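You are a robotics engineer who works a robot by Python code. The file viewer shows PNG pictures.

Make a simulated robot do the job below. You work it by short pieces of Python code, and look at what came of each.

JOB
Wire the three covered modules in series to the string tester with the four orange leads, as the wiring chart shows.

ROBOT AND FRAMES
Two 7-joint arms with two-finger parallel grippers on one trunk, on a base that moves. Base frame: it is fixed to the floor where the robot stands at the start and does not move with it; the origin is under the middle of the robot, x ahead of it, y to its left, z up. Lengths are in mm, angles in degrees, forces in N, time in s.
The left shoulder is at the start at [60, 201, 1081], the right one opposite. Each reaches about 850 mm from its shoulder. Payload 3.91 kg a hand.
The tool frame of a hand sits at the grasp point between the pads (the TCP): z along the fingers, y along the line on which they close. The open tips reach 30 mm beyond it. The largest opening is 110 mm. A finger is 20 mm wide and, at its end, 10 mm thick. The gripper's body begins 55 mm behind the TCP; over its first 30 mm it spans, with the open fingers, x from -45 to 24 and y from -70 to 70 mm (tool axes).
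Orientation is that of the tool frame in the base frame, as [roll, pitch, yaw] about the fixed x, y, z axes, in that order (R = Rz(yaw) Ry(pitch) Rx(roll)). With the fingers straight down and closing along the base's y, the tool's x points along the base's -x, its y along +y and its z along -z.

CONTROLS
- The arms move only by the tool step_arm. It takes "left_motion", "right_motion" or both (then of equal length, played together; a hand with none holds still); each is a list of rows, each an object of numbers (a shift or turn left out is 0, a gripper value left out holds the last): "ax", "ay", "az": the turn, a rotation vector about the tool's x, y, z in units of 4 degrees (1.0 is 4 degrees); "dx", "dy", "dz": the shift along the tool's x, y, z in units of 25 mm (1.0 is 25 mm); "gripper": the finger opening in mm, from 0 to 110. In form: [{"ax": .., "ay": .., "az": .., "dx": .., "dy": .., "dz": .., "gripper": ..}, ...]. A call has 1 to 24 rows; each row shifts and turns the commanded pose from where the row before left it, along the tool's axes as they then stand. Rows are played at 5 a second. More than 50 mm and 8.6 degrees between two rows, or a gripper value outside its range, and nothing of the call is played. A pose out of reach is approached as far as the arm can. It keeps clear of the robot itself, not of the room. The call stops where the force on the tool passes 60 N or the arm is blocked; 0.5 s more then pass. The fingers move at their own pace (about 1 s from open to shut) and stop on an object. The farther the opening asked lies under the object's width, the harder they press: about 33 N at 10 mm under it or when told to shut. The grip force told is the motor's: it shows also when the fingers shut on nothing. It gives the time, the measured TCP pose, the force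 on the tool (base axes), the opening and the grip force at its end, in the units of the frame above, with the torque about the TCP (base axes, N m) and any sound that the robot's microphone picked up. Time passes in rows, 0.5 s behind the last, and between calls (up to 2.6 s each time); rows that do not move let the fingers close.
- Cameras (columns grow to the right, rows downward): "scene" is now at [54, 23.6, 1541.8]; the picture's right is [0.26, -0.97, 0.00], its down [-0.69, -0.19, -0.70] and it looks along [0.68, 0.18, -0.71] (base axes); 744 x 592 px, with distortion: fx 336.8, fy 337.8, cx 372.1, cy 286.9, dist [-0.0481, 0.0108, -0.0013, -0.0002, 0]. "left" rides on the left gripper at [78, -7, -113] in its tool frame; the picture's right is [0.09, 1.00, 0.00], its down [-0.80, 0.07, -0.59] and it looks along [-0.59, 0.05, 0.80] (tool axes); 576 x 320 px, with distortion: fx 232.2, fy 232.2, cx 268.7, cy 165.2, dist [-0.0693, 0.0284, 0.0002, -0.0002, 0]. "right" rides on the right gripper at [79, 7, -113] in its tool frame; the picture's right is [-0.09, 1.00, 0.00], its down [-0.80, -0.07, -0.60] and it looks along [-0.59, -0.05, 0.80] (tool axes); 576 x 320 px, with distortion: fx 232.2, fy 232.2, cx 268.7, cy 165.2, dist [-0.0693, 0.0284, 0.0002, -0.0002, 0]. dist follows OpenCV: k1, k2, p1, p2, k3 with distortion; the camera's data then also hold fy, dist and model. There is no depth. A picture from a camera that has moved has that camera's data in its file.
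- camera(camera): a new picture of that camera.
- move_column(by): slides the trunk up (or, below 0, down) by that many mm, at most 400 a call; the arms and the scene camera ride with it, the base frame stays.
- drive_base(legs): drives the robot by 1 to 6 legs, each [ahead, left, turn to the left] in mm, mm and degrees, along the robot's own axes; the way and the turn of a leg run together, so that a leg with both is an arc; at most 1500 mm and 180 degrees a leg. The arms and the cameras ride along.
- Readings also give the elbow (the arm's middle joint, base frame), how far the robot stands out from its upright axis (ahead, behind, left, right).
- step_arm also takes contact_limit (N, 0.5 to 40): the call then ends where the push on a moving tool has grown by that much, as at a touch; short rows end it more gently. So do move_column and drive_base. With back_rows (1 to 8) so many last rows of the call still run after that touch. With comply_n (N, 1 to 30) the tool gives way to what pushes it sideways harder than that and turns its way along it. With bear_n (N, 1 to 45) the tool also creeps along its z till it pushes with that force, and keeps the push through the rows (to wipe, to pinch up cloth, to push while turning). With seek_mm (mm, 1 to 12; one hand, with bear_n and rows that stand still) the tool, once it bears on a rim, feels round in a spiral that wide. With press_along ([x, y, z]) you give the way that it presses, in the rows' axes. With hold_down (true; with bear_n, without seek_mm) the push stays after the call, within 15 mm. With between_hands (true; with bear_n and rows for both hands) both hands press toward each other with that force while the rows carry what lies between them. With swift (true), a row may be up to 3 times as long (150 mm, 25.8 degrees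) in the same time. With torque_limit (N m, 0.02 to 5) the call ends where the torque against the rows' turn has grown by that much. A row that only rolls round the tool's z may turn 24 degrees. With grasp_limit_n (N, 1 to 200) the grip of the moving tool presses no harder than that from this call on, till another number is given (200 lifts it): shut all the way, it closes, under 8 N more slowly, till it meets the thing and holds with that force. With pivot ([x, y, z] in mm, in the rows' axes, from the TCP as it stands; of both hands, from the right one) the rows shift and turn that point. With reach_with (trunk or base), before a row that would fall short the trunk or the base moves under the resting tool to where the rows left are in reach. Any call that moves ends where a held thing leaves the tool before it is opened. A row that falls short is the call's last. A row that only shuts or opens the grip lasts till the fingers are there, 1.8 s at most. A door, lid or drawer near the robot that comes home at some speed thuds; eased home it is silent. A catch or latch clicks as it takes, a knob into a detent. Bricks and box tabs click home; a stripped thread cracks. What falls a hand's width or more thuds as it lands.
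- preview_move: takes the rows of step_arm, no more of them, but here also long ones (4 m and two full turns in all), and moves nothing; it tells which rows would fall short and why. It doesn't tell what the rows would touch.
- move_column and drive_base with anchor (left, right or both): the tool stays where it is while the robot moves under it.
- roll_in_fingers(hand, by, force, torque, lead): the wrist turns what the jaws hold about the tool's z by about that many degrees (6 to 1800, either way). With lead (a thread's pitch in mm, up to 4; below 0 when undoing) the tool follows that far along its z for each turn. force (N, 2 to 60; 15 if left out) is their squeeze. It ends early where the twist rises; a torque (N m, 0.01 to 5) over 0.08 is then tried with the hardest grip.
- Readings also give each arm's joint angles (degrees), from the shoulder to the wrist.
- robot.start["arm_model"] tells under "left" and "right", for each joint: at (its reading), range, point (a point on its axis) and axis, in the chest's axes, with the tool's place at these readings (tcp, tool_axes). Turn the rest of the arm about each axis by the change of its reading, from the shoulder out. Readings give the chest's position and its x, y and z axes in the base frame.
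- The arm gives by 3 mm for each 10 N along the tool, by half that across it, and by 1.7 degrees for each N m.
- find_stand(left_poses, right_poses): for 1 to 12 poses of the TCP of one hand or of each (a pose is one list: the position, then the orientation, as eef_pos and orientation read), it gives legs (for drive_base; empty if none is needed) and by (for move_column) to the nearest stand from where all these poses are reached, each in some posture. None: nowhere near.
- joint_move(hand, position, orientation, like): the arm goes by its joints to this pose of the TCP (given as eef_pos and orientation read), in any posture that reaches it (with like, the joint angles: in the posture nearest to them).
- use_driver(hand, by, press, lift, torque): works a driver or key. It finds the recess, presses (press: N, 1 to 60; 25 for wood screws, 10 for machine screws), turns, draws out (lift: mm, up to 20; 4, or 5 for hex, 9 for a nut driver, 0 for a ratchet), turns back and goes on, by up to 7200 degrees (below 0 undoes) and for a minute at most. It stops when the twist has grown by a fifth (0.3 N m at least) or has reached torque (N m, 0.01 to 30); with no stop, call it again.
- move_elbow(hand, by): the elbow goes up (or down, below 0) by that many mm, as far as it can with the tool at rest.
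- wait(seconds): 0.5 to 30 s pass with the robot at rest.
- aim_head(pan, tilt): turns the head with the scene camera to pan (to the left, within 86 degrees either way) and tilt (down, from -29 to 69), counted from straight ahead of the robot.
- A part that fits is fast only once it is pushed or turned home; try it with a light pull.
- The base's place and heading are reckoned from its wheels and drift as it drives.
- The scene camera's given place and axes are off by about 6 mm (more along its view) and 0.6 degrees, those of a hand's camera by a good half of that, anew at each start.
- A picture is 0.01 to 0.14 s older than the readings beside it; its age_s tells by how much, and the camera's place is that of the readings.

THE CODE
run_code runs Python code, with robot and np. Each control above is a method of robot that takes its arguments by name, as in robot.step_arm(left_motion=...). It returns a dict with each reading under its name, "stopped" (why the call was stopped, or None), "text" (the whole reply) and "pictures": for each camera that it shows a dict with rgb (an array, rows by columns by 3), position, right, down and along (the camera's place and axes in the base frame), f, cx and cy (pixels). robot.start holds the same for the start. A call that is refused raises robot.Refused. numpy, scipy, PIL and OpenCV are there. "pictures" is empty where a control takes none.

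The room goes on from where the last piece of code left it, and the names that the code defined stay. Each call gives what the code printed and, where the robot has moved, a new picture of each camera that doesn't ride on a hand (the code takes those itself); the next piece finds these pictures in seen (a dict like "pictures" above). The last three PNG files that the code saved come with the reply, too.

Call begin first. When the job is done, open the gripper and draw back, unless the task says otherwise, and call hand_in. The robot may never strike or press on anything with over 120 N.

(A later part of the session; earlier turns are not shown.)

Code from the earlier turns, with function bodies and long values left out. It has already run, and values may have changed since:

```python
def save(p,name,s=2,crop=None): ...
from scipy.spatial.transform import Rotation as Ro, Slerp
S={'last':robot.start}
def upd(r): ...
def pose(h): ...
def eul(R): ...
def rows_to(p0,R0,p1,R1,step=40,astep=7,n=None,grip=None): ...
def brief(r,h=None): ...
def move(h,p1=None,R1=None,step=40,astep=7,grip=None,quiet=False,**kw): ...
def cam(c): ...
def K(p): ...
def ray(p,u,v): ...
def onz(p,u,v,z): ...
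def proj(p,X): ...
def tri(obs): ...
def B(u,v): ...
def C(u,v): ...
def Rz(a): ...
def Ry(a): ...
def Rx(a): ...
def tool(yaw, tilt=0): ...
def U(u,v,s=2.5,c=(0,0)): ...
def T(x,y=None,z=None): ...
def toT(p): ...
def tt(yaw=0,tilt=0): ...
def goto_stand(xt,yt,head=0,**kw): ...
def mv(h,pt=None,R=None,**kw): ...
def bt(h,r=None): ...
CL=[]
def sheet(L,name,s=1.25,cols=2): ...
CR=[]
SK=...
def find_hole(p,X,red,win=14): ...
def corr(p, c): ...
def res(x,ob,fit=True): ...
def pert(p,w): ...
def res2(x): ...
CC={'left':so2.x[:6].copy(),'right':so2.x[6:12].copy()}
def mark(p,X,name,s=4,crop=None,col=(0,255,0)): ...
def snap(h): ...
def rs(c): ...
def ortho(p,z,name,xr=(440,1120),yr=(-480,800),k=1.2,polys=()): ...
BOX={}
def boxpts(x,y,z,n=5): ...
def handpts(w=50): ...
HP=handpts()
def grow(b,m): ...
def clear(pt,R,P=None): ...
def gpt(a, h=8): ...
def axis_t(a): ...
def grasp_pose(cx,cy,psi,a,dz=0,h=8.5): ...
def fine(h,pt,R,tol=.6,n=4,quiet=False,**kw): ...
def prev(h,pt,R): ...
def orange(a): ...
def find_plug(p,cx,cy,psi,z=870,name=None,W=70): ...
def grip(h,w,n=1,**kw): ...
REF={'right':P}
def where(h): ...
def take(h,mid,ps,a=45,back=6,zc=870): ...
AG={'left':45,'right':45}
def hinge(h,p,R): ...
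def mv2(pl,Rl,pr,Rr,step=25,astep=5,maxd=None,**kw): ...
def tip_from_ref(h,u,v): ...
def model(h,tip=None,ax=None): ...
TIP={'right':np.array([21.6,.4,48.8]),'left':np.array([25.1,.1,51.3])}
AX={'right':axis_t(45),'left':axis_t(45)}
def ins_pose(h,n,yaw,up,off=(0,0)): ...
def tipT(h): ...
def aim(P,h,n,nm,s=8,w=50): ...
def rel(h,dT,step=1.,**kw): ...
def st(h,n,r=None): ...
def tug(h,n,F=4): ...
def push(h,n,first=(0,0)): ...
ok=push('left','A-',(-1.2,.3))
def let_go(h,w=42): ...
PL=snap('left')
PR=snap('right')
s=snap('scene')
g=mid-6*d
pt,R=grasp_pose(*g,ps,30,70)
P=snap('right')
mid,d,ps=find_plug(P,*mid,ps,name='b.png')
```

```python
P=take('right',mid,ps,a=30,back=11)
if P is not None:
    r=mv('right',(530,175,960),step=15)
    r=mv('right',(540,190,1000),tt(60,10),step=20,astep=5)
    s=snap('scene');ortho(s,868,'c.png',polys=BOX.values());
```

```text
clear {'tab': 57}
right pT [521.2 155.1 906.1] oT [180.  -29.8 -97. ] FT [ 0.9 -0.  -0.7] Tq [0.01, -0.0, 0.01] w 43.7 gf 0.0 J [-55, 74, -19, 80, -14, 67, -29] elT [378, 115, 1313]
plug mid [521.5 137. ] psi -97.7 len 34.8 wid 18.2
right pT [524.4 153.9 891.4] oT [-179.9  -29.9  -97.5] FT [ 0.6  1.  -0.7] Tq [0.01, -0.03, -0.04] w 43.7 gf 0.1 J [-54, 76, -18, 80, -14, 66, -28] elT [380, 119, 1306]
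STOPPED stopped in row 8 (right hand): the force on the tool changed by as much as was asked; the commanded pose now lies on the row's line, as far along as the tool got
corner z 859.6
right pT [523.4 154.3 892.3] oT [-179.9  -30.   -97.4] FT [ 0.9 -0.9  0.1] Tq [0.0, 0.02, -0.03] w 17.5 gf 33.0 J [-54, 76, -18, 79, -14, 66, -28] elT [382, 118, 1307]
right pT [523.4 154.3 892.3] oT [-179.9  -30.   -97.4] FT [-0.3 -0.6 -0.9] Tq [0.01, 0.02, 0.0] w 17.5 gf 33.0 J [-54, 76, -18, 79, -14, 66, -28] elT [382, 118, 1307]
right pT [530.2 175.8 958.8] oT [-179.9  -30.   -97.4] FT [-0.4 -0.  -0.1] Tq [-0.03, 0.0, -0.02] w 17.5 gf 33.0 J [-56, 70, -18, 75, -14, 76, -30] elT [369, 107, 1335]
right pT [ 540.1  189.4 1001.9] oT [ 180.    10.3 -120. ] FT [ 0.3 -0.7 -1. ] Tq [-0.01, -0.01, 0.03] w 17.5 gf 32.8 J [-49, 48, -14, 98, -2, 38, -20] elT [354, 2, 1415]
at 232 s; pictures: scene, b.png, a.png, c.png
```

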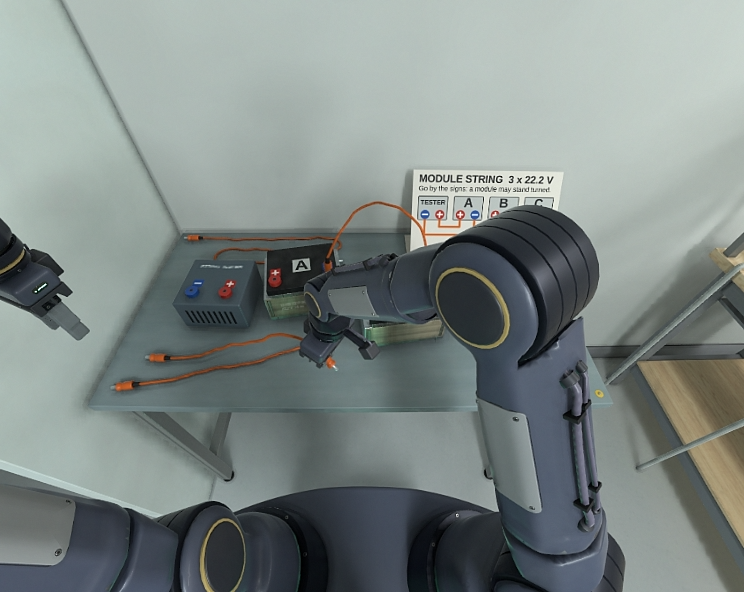

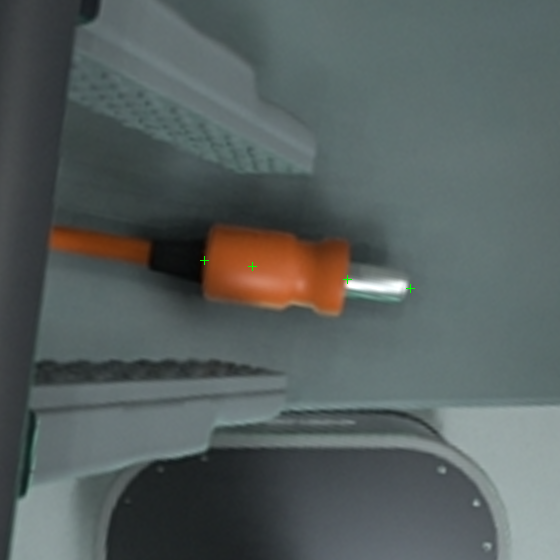

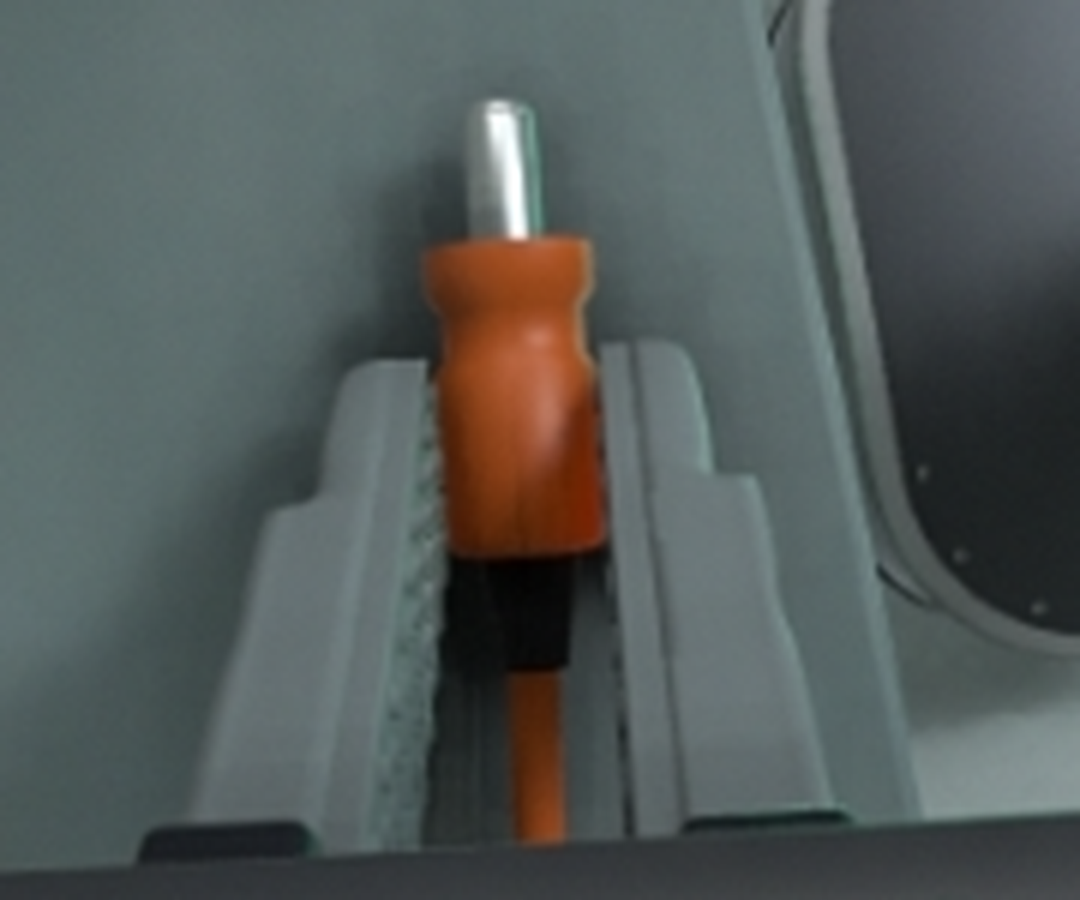

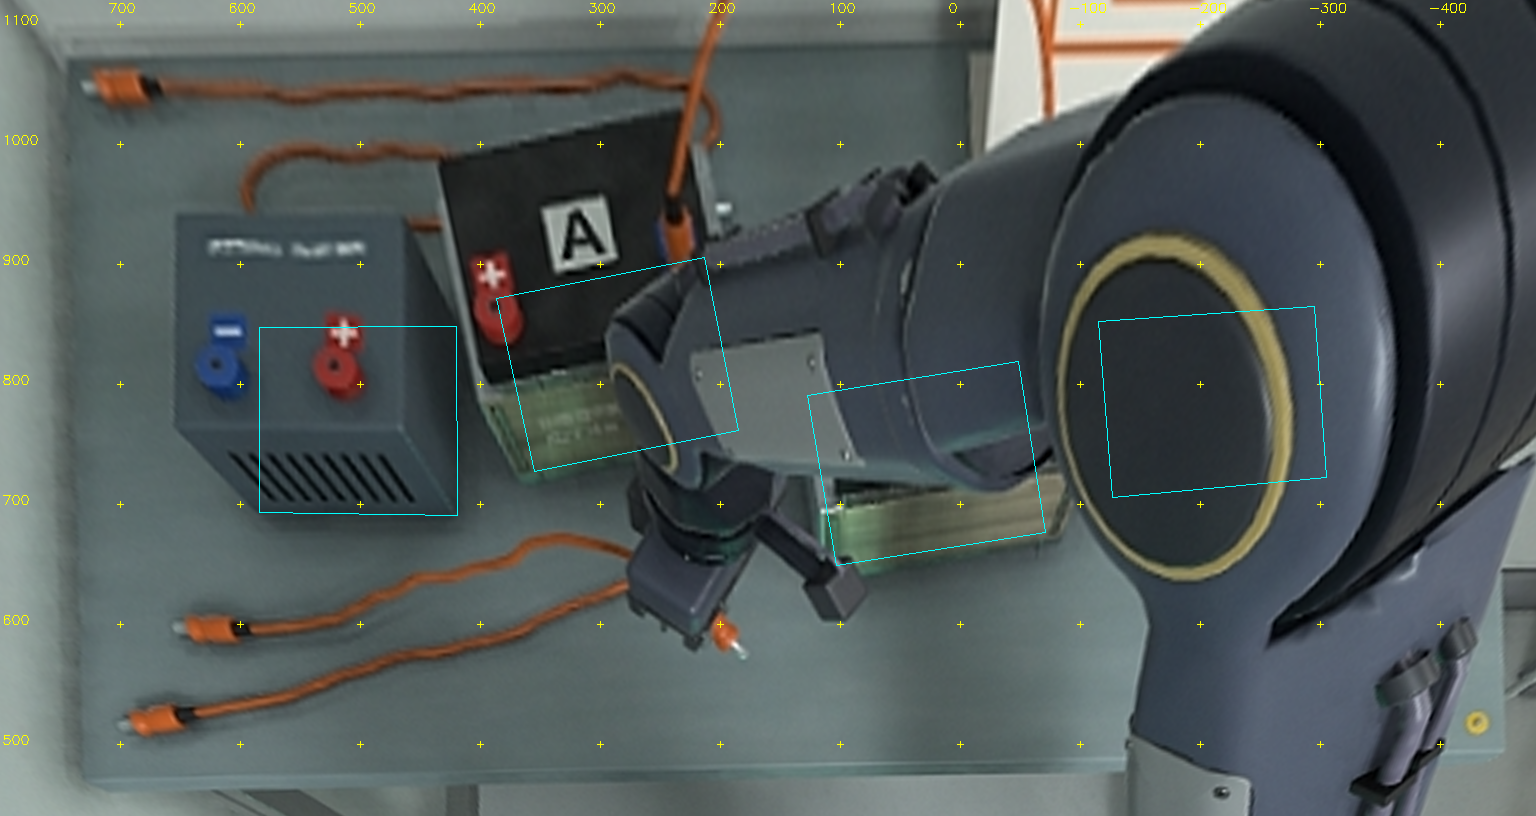

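```python
def set_tip(h,tipuv,backuv):
    t,up=tip_from_ref(h,*tipuv);b,_=tip_from_ref(h,*backuv);TIP[h]=t;AX[h]=axis_t(AG[h]);print(h,'tip',t,'back',b,'len %.1f'%np.linalg.norm(t-b),'ang %.1f'%np.degrees(np.arctan2((t-b)[2],(t-b)[0])))
set_tip('right',(502,98),(528,552))
def hinge(h,p,R): return p+R@(TIP[h]-65*AX[h])
mid,d,ps=find_plug(s,597,625,85)
AG['left']=45
g=mid-6*d;pt,R=grasp_pose(*g,ps,45,70);print(clear(pt,R),clear(*grasp_pose(*g,ps,45)))
r=mv('left',(540,580,1100),tt(-60,-20),grip=44)
r=mv('left',pt,R,step=30,astep=6);fine('left',pt,R)
P=snap('left');mid,d,ps=find_plug(P,*mid,ps,name='b.png');mark(P,[T(*g,870)],'c.png',2.5);
```

```text
right tip [32.2 -0.9 44.3] back [-12.4  -1.7  18.6] len 51.5 ang 30.0
plug mid [594.6 622.7] psi 83.9 len 41.3 wid 22.5
{'T': 38} {'T': 32, 'tab': 36}
left pT [ 540.   578.3 1101.3] oT [-179.9  -20.   119.7] FT [ 0.6  0.  -0.6] Tq [-0.05, 0.03, 0.04] w 44.4 gf 0.1 J [11, 20, -14, 88, -36, 71, -70] elT [301, 432, 1426]
left pT [593.  602.6 959.9] oT [-179.6  -44.8   83.7] FT [-0.8 -0.3 -0.1] Tq [-0.01, 0.02, -0.01] w 44.4 gf 0.0 J [5, 41, -24, 100, -82, 41, -50] elT [416, 408, 1368]
left pT [592.8 602.8 960. ] oT [-179.7  -44.8   83.9] FT [ 0.2 -0.2  0. ] Tq [-0.01, 0.01, 0.0] w 44.4 gf 0.0 J [5, 41, -24, 100, -82, 41, -49] elT [415, 406, 1367]
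plug mid [595.8 618.4] psi 89.9 len 36.2 wid 18.3
at 237 s; pictures: scene, b.png, c.png
```

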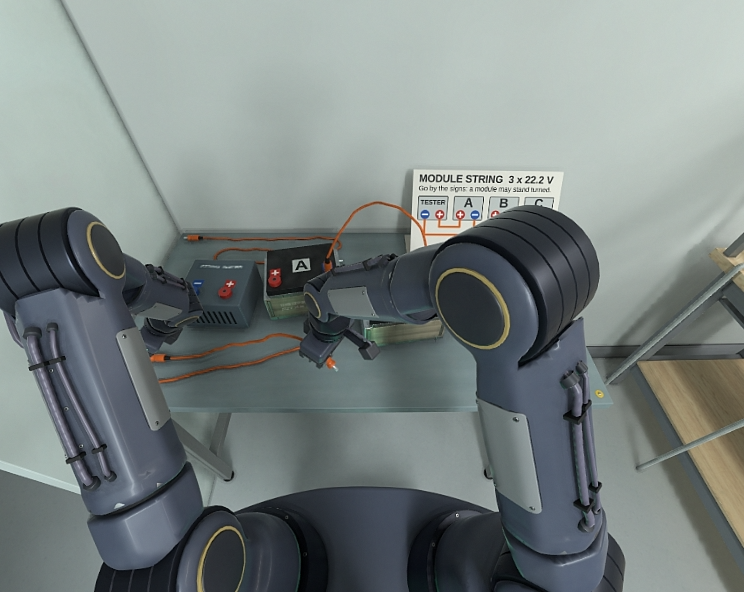

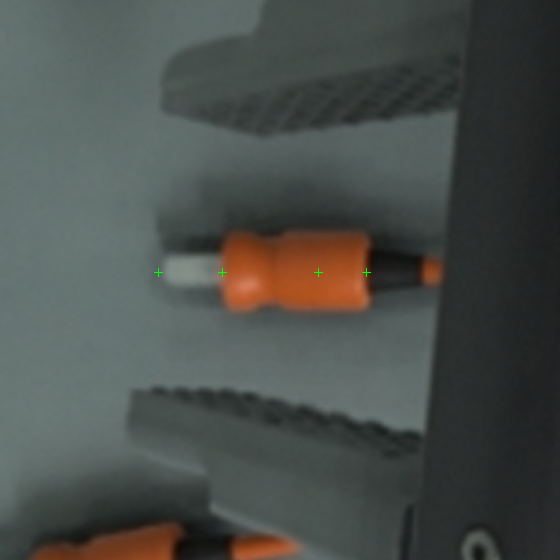

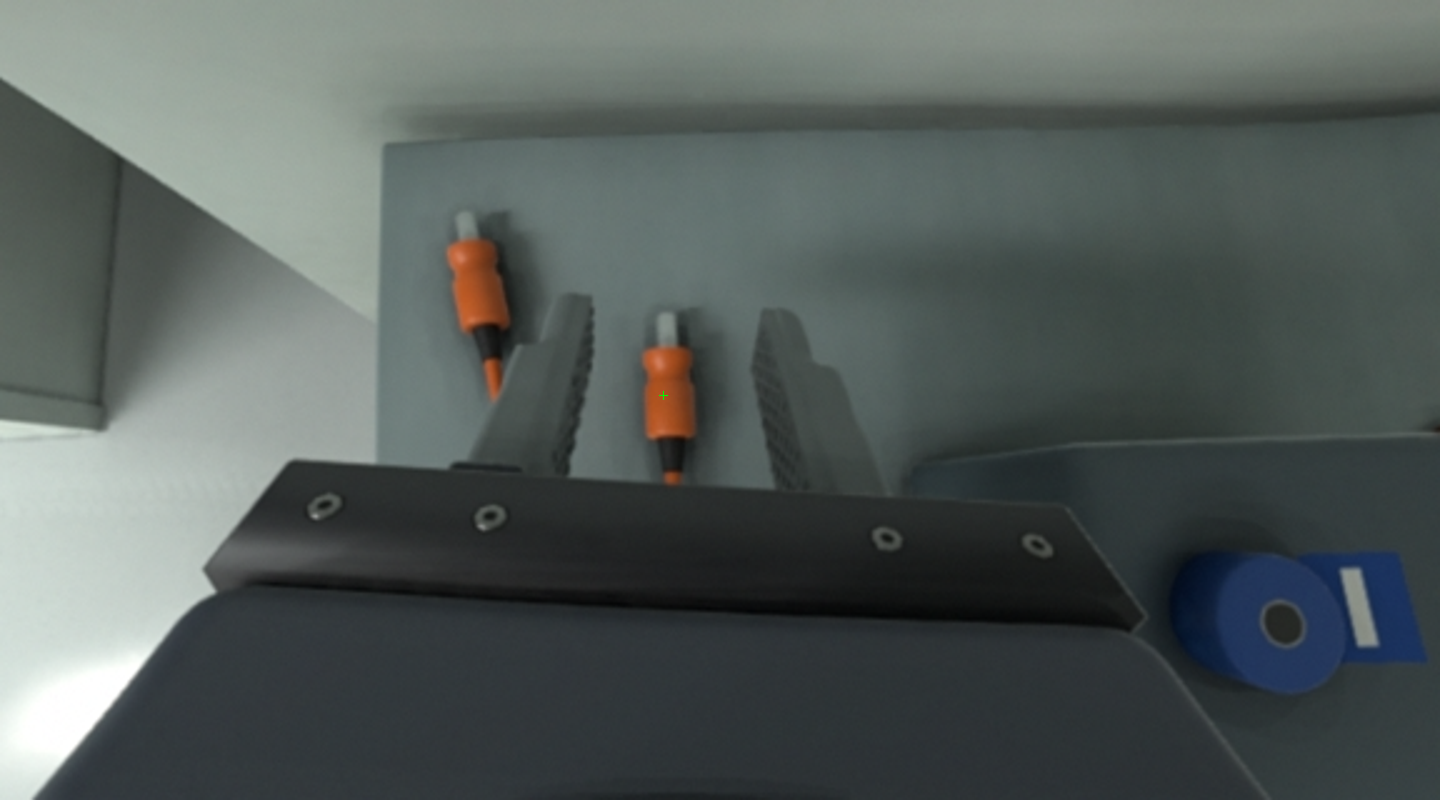

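```python
CT={}
for h,L in (('left',CL),('right',CR)):
    ps_=[];Rs=[]
    for p in L:
        q=corr(p,CC[h]);tp,R=p['tool'];ps_.append(R.T@(q['position']-tp));Rs.append(R.T@np.stack([q['right'],q['down'],q['along']],1))
    CT[h]=(np.mean(ps_,0),Ro.from_matrix(Rs).mean().as_matrix());print(h,CT[h][0],np.std(ps_,0))
def tool_of(P):
    c,Rc=CT[P['h']];R=np.stack([P['right'],P['down'],P['along']],1)@Rc.T;return P['position']-R@c,R
def tip_from_ref(h,u,v):
    P=REF[h];X=onz(P,*U(u,v,6,(180,70)),870);tp,R=tool_of(P);return R.T@(X-tp),R.T@np.array([0,0,1.])
set_tip('right',(502,98),(528,552))
P=take('left',mid,ps,a=45,back=6)
```

```text
left [  78.5   -5.5 -114.7] [0.7 0.9 0.6]
right [  80.8    9.4 -112. ] [0.9 1.2 0.4]
right tip [31.8  1.3 45.2] back [-12.8   0.5  19.4] len 51.5 ang 30.1
clear {'T': 26, 'tab': 36}
left pT [595.4 599.  903.2] oT [179.7 -45.4  89.9] FT [-0.2 -0.2  1. ] Tq [0.01, 0.03, 0.02] w 44.4 gf 0.1 J [6, 51, -24, 96, -81, 42, -41] elT [454, 398, 1327]
plug mid [596.4 620.2] psi 88.6 len 36.2 wid 17.5
left pT [596.5 599.1 888. ] oT [180.  -44.9  89.2] FT [0.6 0.  1.7] Tq [0.01, 0.01, 0.01] w 44.4 gf 0.1 J [7, 54, -24, 95, -82, 41, -40] elT [459, 401, 1312]
STOPPED stopped in row 9 (left hand): the force on the tool changed by as much as was asked; the commanded pose now lies on the row's line, as far along as the tool got
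corner z 859.7
left pT [597.3 599.5 888.8] oT [-179.8  -44.7   89. ] FT [0.6 0.4 1.8] Tq [0.01, -0.0, -0.02] w 17.7 gf 32.9 J [7, 53, -24, 94, -81, 41, -40] elT [463, 399, 1313]
left pT [597.3 599.5 888.8] oT [-179.8  -44.7   89. ] FT [0.8 0.4 1. ] Tq [-0.0, -0.02, -0.03] w 17.7 gf 32.8 J [7, 53, -24, 94, -81, 41, -40] elT [463, 399, 1313]
at 251 s; pictures: scene, b.png, a.png
```

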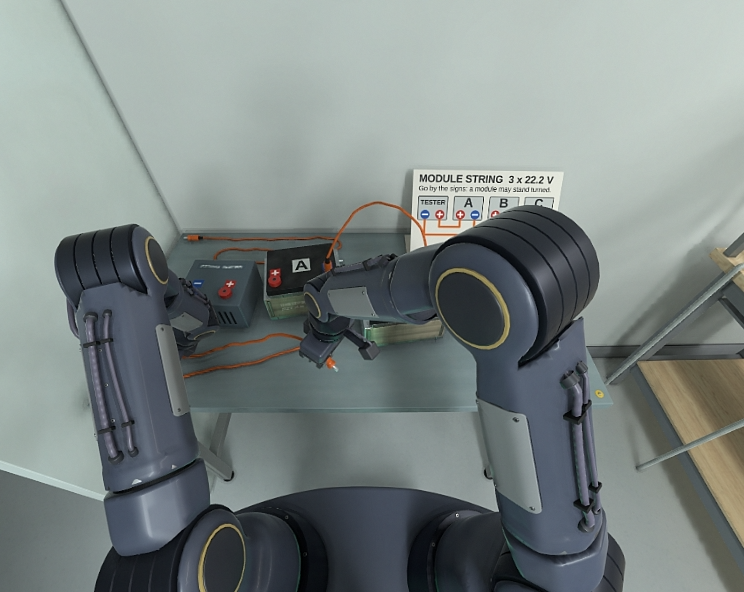

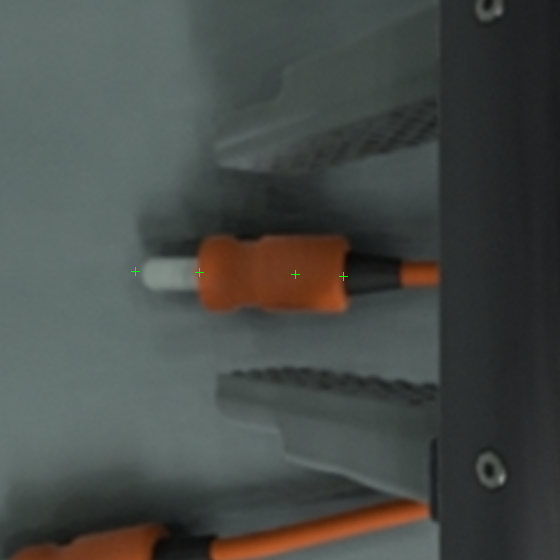

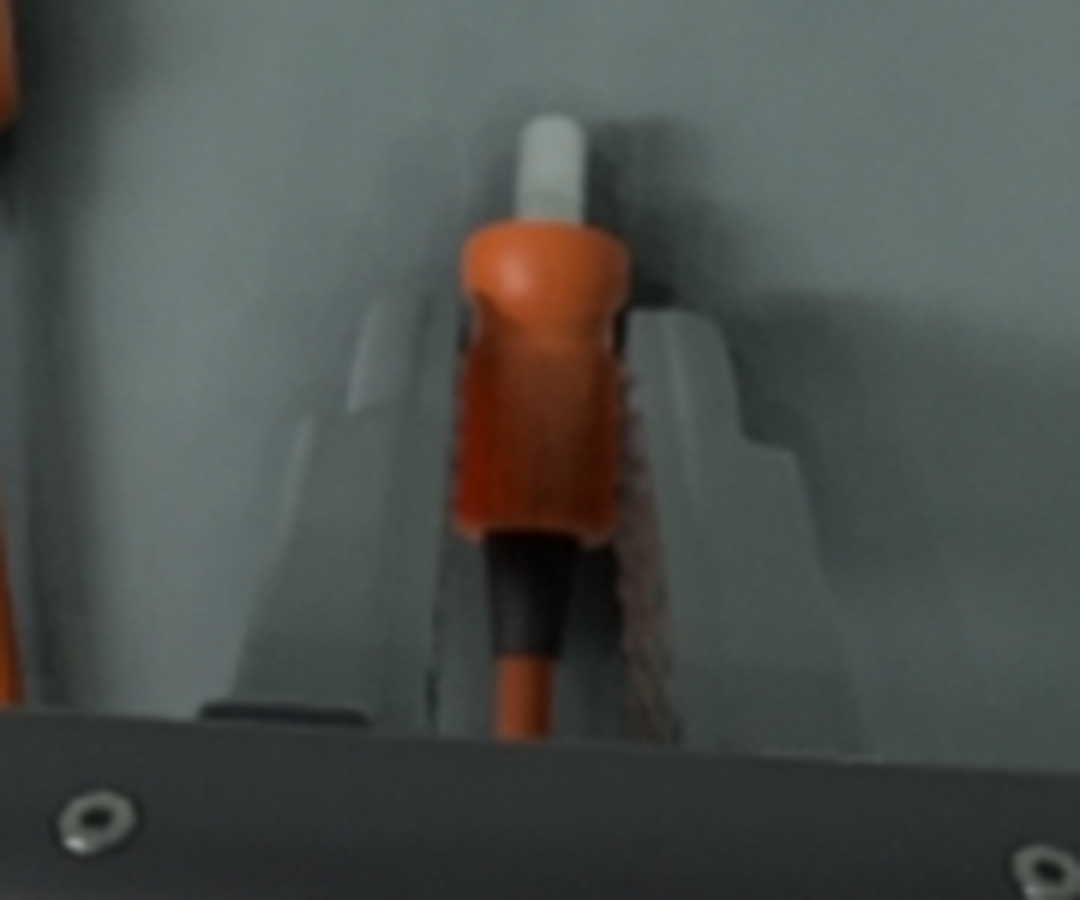

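```python
set_tip('left',(555,113),(535,535))
r=mv2((585,560,980),None,(540,160,1030),None,maxd=425)
r=mv2((575,500,1060),tt(-70,-10),(545,120,1070),tt(45,25),maxd=410)
r=mv2((590,360,1100),tt(-35,20),(580,30,1100),tt(30,40),maxd=400)
r=mv2((630,170,1110),tt(-15,40),(610,-130,1100),tt(15,55),maxd=400)
PL=snap('left');PR=snap('right');sheet([PL,PR],'a.png',1.5)
s=snap('scene');save(s,'c.png',4,(230,170,570,400))
print(clear(*ins_pose('left','B-',-10,-16)),clear(*ins_pose('right','C+',15,-16)))
```

```text
left tip [24.6  0.7 50.4] back [-11.7   1.4  14.5] len 51.1 ang 44.7
hinge dist [397.0, 391.0, 385.0, 380.0, 375.0, 371.0]
left pT [583.9 559.3 980.7] oT [-179.8  -44.7   89. ] FT [-0.2 -0.4  0.3] Tq [0.02, -0.02, 0.03] w 17.7 gf 32.8 J [-1, 39, -22, 103, -75, 49, -48] elT [406, 387, 1382]
right pT [ 539.4  160.4 1029. ] oT [ 179.9   10.1 -120.2] FT [-0.4  0.8 -0.5] Tq [-0.04, 0.01, -0.01] w 17.5 gf 32.9 J [-48, 42, -15, 101, -3, 41, -22] elT [341, -31, 1430]
hinge dist [370.0, 363.0, 357.0, 351.0, 346.0, 342.0]
left pT [ 575.1  500.1 1059.6] oT [-179.9  -10.1  109.7] FT [-0.3 -0.4  0. ] Tq [0.01, 0.06, 0.02] w 17.7 gf 32.6 J [10, 23, -8, 93, -30, 62, -72] elT [322, 428, 1420]
right pT [ 546.5  118.8 1070.5] oT [-179.8   25.1 -134.8] FT [-0.3 -0.6 -0.5] Tq [-0.01, 0.0, 0.03] w 17.5 gf 32.7 J [-50, 28, -21, 114, -2, 25, -14] elT [291, -89, 1458]
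hinge dist [343.0, 334.0, 326.0, 318.0, 310.0, 304.0]
left pT [ 589.7  359.3 1099.9] oT [179.7  20.1 144.8] FT [ 0.3  0.8 -0.3] Tq [-0.01, 0.03, -0.04] w 17.7 gf 33.2 J [4, 12, -3, 107, -8, 44, -40] elT [261, 418, 1446]
right pT [ 579.7   31.3 1099.8] oT [ 179.7   40.2 -150. ] FT [-0.   0.6  0.7] Tq [-0.02, 0.02, 0.0] w 17.5 gf 32.6 J [-47, 17, -30, 124, -5, 8, -11] elT [257, -147, 1465]
hinge dist [302.0, 299.0, 296.0, 294.0, 291.0, 289.0]
left pT [ 631.9  171.1 1108.4] oT [-179.8   40.   165.5] FT [ 0.   0.2 -0.9] Tq [0.03, -0.0, -0.02] w 17.7 gf 32.7 J [-45, 23, -26, 115, -45, 15, 43] elT [287, 320, 1457]
right pT [ 608.8 -131.2 1100.8] oT [-179.8   54.9 -165.1] FT [-0.3 -0.   0.5] Tq [-0.03, -0.0, -0.02] w 17.5 gf 33.2 J [15, 8, 7, 130, -29, -11, -2] elT [237, -232, 1444]
{'B': 53} {}
at 261 s; pictures: scene, a.png, c.png
```

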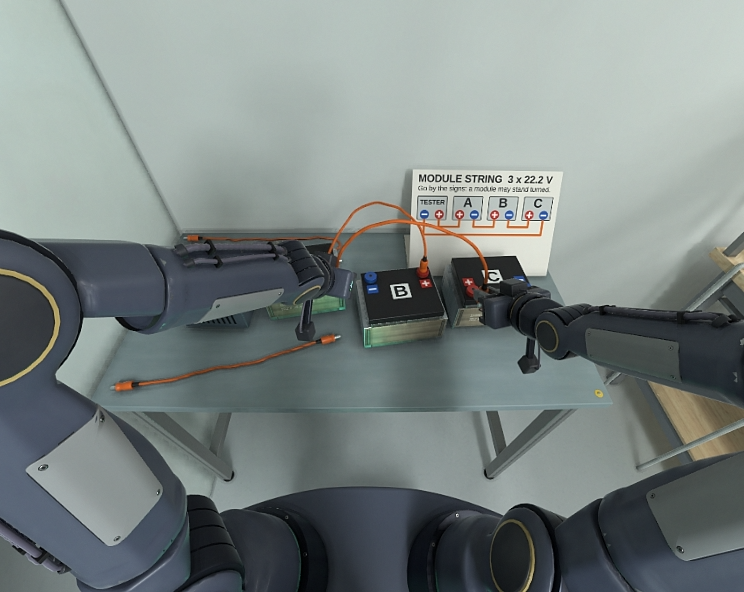

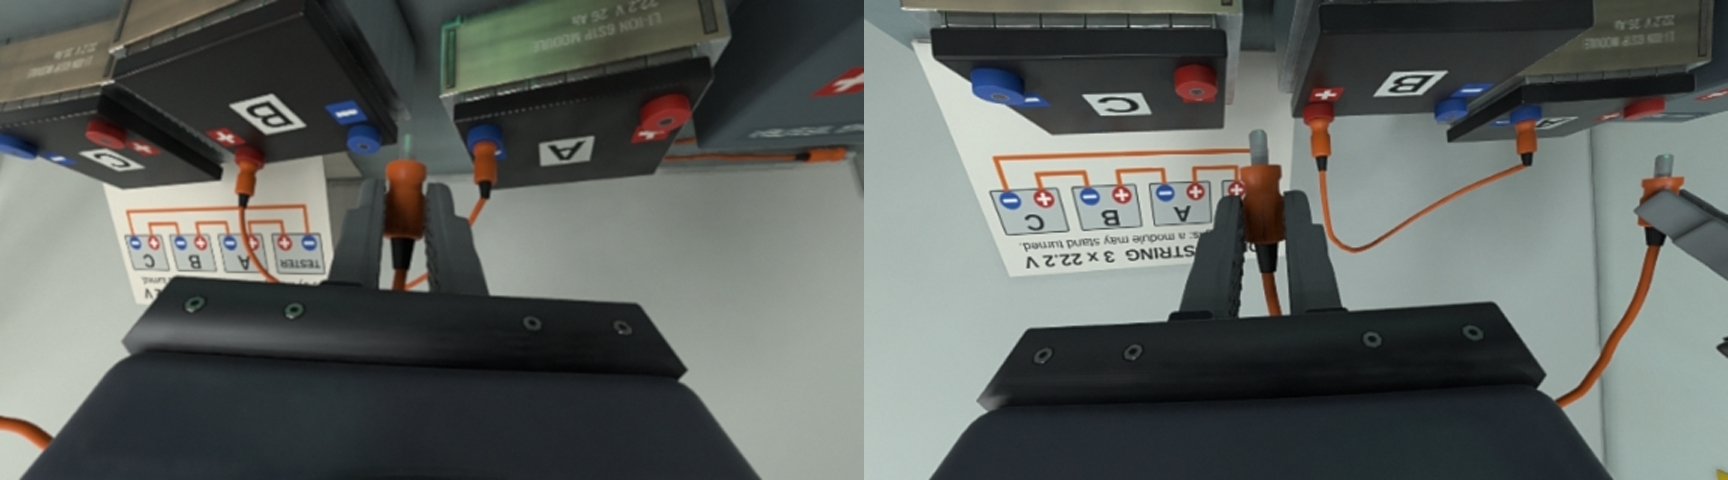

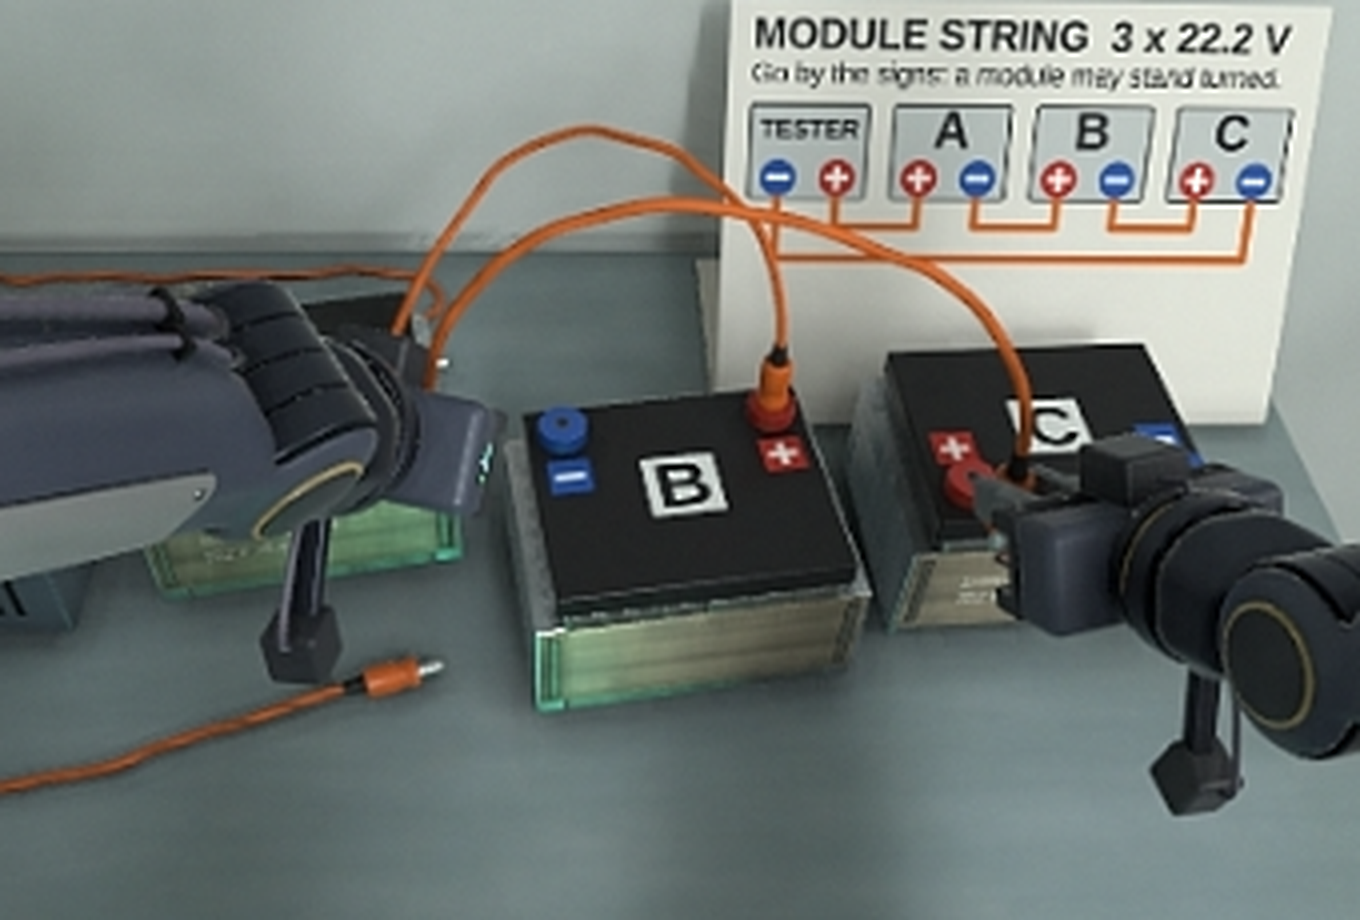

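```python
HP=np.vstack([HP,boxpts((-78,-45),(-25,25),(-140,-92),3)])
r=mv2(*ins_pose('left','B-',-12,50),*ins_pose('right','C+',20,50),maxd=400,step=20)
r=mv2(*ins_pose('left','B-',-12,8),*ins_pose('right','C+',20,10),maxd=400,step=10,contact_limit=6)
fine('left',*ins_pose('left','B-',-12,5));fine('right',*ins_pose('right','C+',20,8))
PL=snap('left');PR=snap('right')
aim(PL,'left','B-','a.png');aim(PR,'left','B-','b.png');sheet([PL,PR],'c.png',1.5)
```

```text
hinge dist [291.0, 283.0, 275.0, 267.0, 259.0, 252.0]
left pT [ 750.9  104.3 1091.2] oT [179.8  44.8 167.7] FT [ 0.2 -1.   0.8] Tq [-0.01, 0.05, 0.02] w 17.7 gf 32.8 J [-40, 44, -23, 90, -41, 14, 45] elT [371, 242, 1413]
right pT [ 708.2 -156.  1086.9] oT [ 179.8   59.9 -160.7] FT [ 0.2  0.2 -0.3] Tq [-0.03, 0.07, -0.01] w 17.5 gf 33.2 J [35, 26, 26, 111, -53, -10, 10] elT [312, -288, 1392]
hinge dist [251.0, 251.0, 251.0, 252.0, 252.0, 252.0]
left pT [ 750.   104.4 1049.6] oT [-179.7   45.1  168.4] FT [ 0.2 -0.8  0. ] Tq [-0.01, -0.01, 0.0] w 17.7 gf 33.0 J [-43, 50, -30, 92, -40, 6, 50] elT [383, 207, 1399]
right pT [ 706.9 -157.4 1047.9] oT [ 179.6   59.9 -160.2] FT [ 0.8  0.7 -0.1] Tq [0.01, -0.0, 0.0] w 17.5 gf 33.1 J [32, 30, 20, 112, -49, -16, 3] elT [334, -288, 1380]
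left pT [ 750.8  104.4 1045.4] oT [-179.7   45.1  168.4] FT [0.1 1.  0. ] Tq [0.0, 0.03, 0.0] w 17.7 gf 33.2 J [-43, 51, -30, 92, -40, 5, 50] elT [381, 205, 1395]
right pT [ 707.1 -157.1 1047.3] oT [ 179.1   59.6 -160.6] FT [ 0.3 -1.2 -0.6] Tq [0.02, 0.05, 0.02] w 17.5 gf 33.3 J [32, 31, 20, 111, -49, -16, 3] elT [335, -288, 1377]
B- pred (np.float64(271.3), np.float64(82.2)) found [272.1  80.7  91.5] crop (221, 52, 321, 152) tip-socket [-0.2  0.4  5. ]
B- pred (np.float64(450.4), np.float64(87.9)) found None crop (400, 57, 500, 157) tip-socket [-0.2  0.4  5. ]
at 274 s; pictures: scene, a.png, b.png, c.png
```

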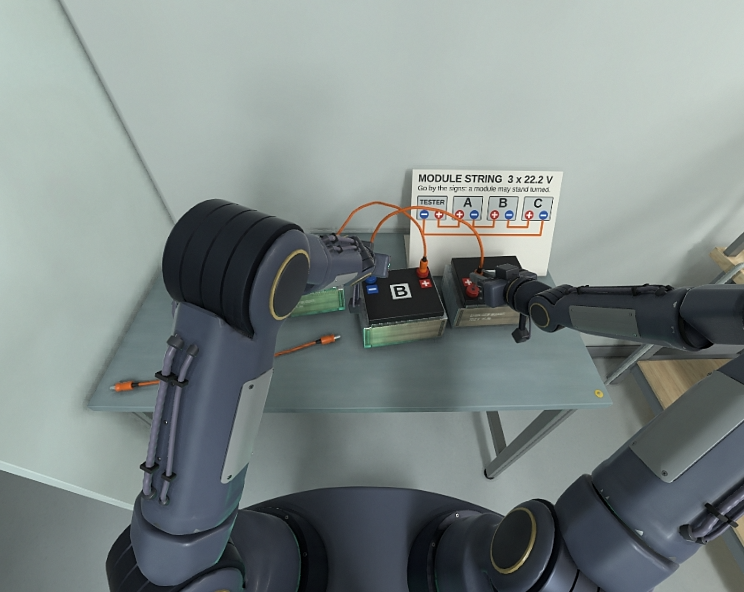

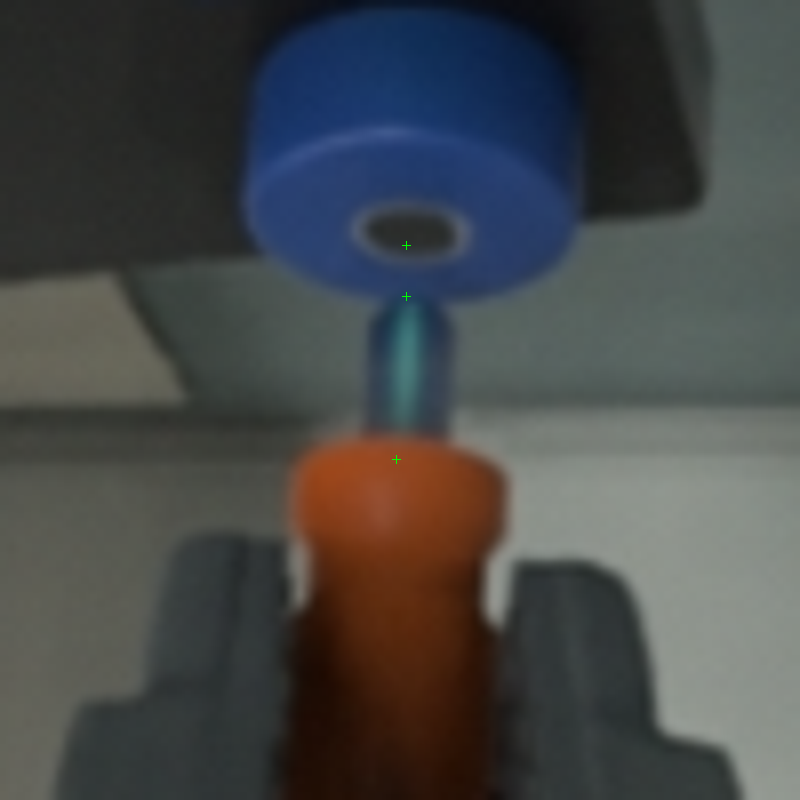

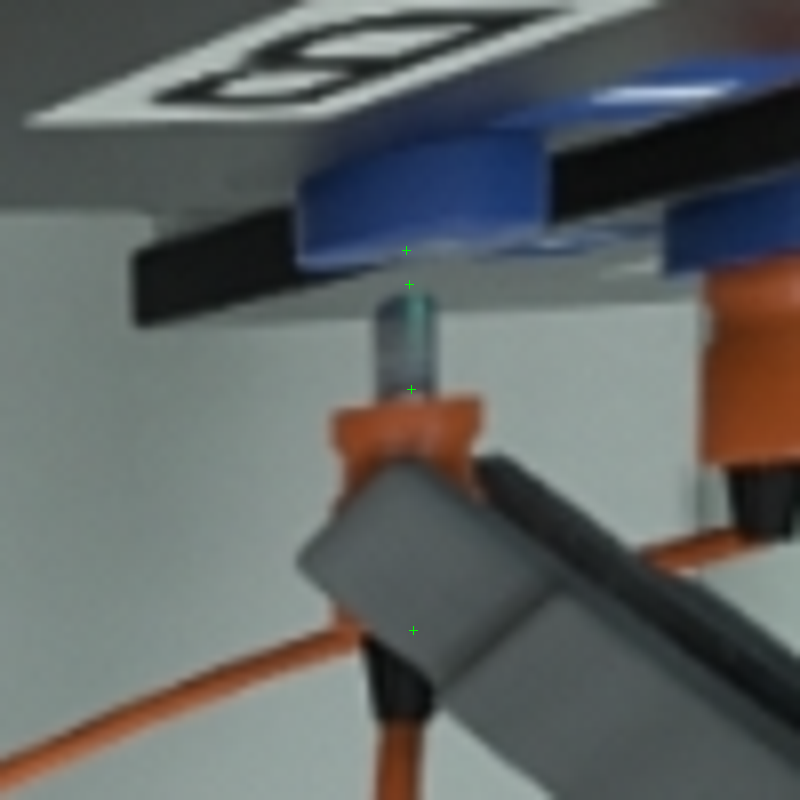

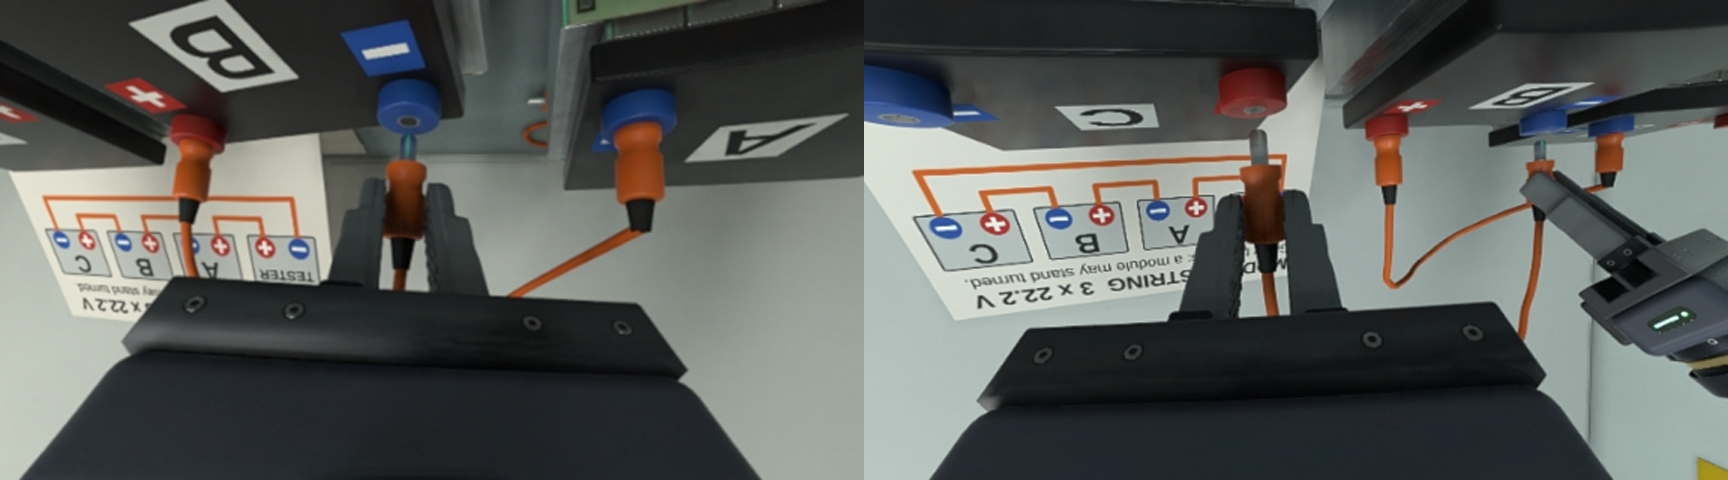

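```python
def tug(h,n,F=3):
    for i in range(14):
        fz=toT(S['last'][h+'_force'])[2]
        if fz<-F: break
        r=rel(h,(0,0,2.5 if fz>8 else 1.0),step=1.5);
    r=upd(robot.wait(seconds=.5));print('pull:',end=' ');st(h,n)
    r=rel(h,(0,0,-2.0),step=1.5);r=upd(robot.wait(seconds=.5));print('rest:',end=' ');st(h,n)
ok=push('left','B-',(-1.8,.3));print(ok)
PL=snap('left');aim(PL,'left','B-','a.png')
if ok: tug('left','B-')
fine('right',*ins_pose('right','C+',20,5))
PL=snap('left');PR=snap('right');aim(PR,'right','C+','b.png');sheet([PL,PR],'c.png',1.5)
```

```text
tip-socket [-2.1  1.7  3.8] F [-0.  -0.1  0.4] Tq [0.01, 0.01, 0.0] w 17.7 
tip-socket [-0.8  1.9  1.5] F [0.7 0.3 0.2] Tq [-0.01, 0.02, 0.0] w 17.7 
tip-socket [-1.6  1.1 -1.9] F [ 0.8  0.9 -0.4] Tq [0.0, 0.03, 0.01] w 17.7 
tip-socket [-2.6  1.4 -4. ] F [-0.7 -1.2  0. ] Tq [-0.04, 0.02, -0.02] w 17.7 
tip-socket [-1.9 -0.2 -6.8] F [ 0.7 -2.   2.3] Tq [-0.14, -0.03, -0.04] w 17.7 
tip-socket [-1.   1.8 -8. ] F [-0.9 -1.1  5.1] Tq [-0.12, -0.04, -0.02] w 17.7 
tip-socket [ -0.3   0.1 -11.9] F [-0.3 -2.6  5.4] Tq [-0.19, -0.08, -0.06] w 17.7 
tip-socket [ -2.4   1.2 -12.8] F [-1.2 -2.   8.5] Tq [-0.13, -0.13, -0.03] w 17.7 
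tip-socket [ -1.3   0.3 -13.8] F [-1.7 -2.1 11.6] Tq [-0.13, -0.14, -0.01] w 17.7 
tip-socket [ -1.9  -0.5 -13.5] F [-2.4 -1.2 14.6] Tq [-0.09, -0.18, -0.02] w 17.7 
tip-socket [ -1.9  -0.5 -13.9] F [-3.3  0.3 18.6] Tq [-0.09, -0.21, 0.01] w 17.7 
tip-socket [ -0.3   0.1 -17.7] F [-2.1 -1.8 13.2] Tq [-0.11, -0.14, -0.07] w 17.7 
  >> heard: snap
tip-socket [ -0.3   0.1 -18.1] F [-3.3 -1.4 14.8] Tq [-0.06, -0.15, -0.05] w 17.7 
True
B- pred (np.float64(268.7), np.float64(114.1)) found None crop (218, 84, 318, 184) tip-socket [ -0.3   0.1 -18.1]
pull: tip-socket [ -1.9   1.2 -18. ] F [ 0.4 -4.  -4.2] Tq [-0.12, -0.02, -0.03] w 17.7 
rest: tip-socket [ -1.9   1.2 -18. ] F [-1.  -3.  -0.7] Tq [-0.09, -0.03, -0.08] w 17.7 
right pT [ 707.8 -156.1 1043.3] oT [-179.6   60.4 -159.8] FT [ 0.3 -0.7 -0.8] Tq [-0.04, 0.04, 0.01] w 17.5 gf 33.5 J [30, 31, 17, 112, -46, -18, 1] elT [339, -286, 1377]
C+ pred (np.float64(263.6), np.float64(78.2)) found None crop (213, 48, 313, 148) tip-socket [1.2 0.8 5.5]
at 294 s; pictures: scene, a.png, b.png, c.png
```

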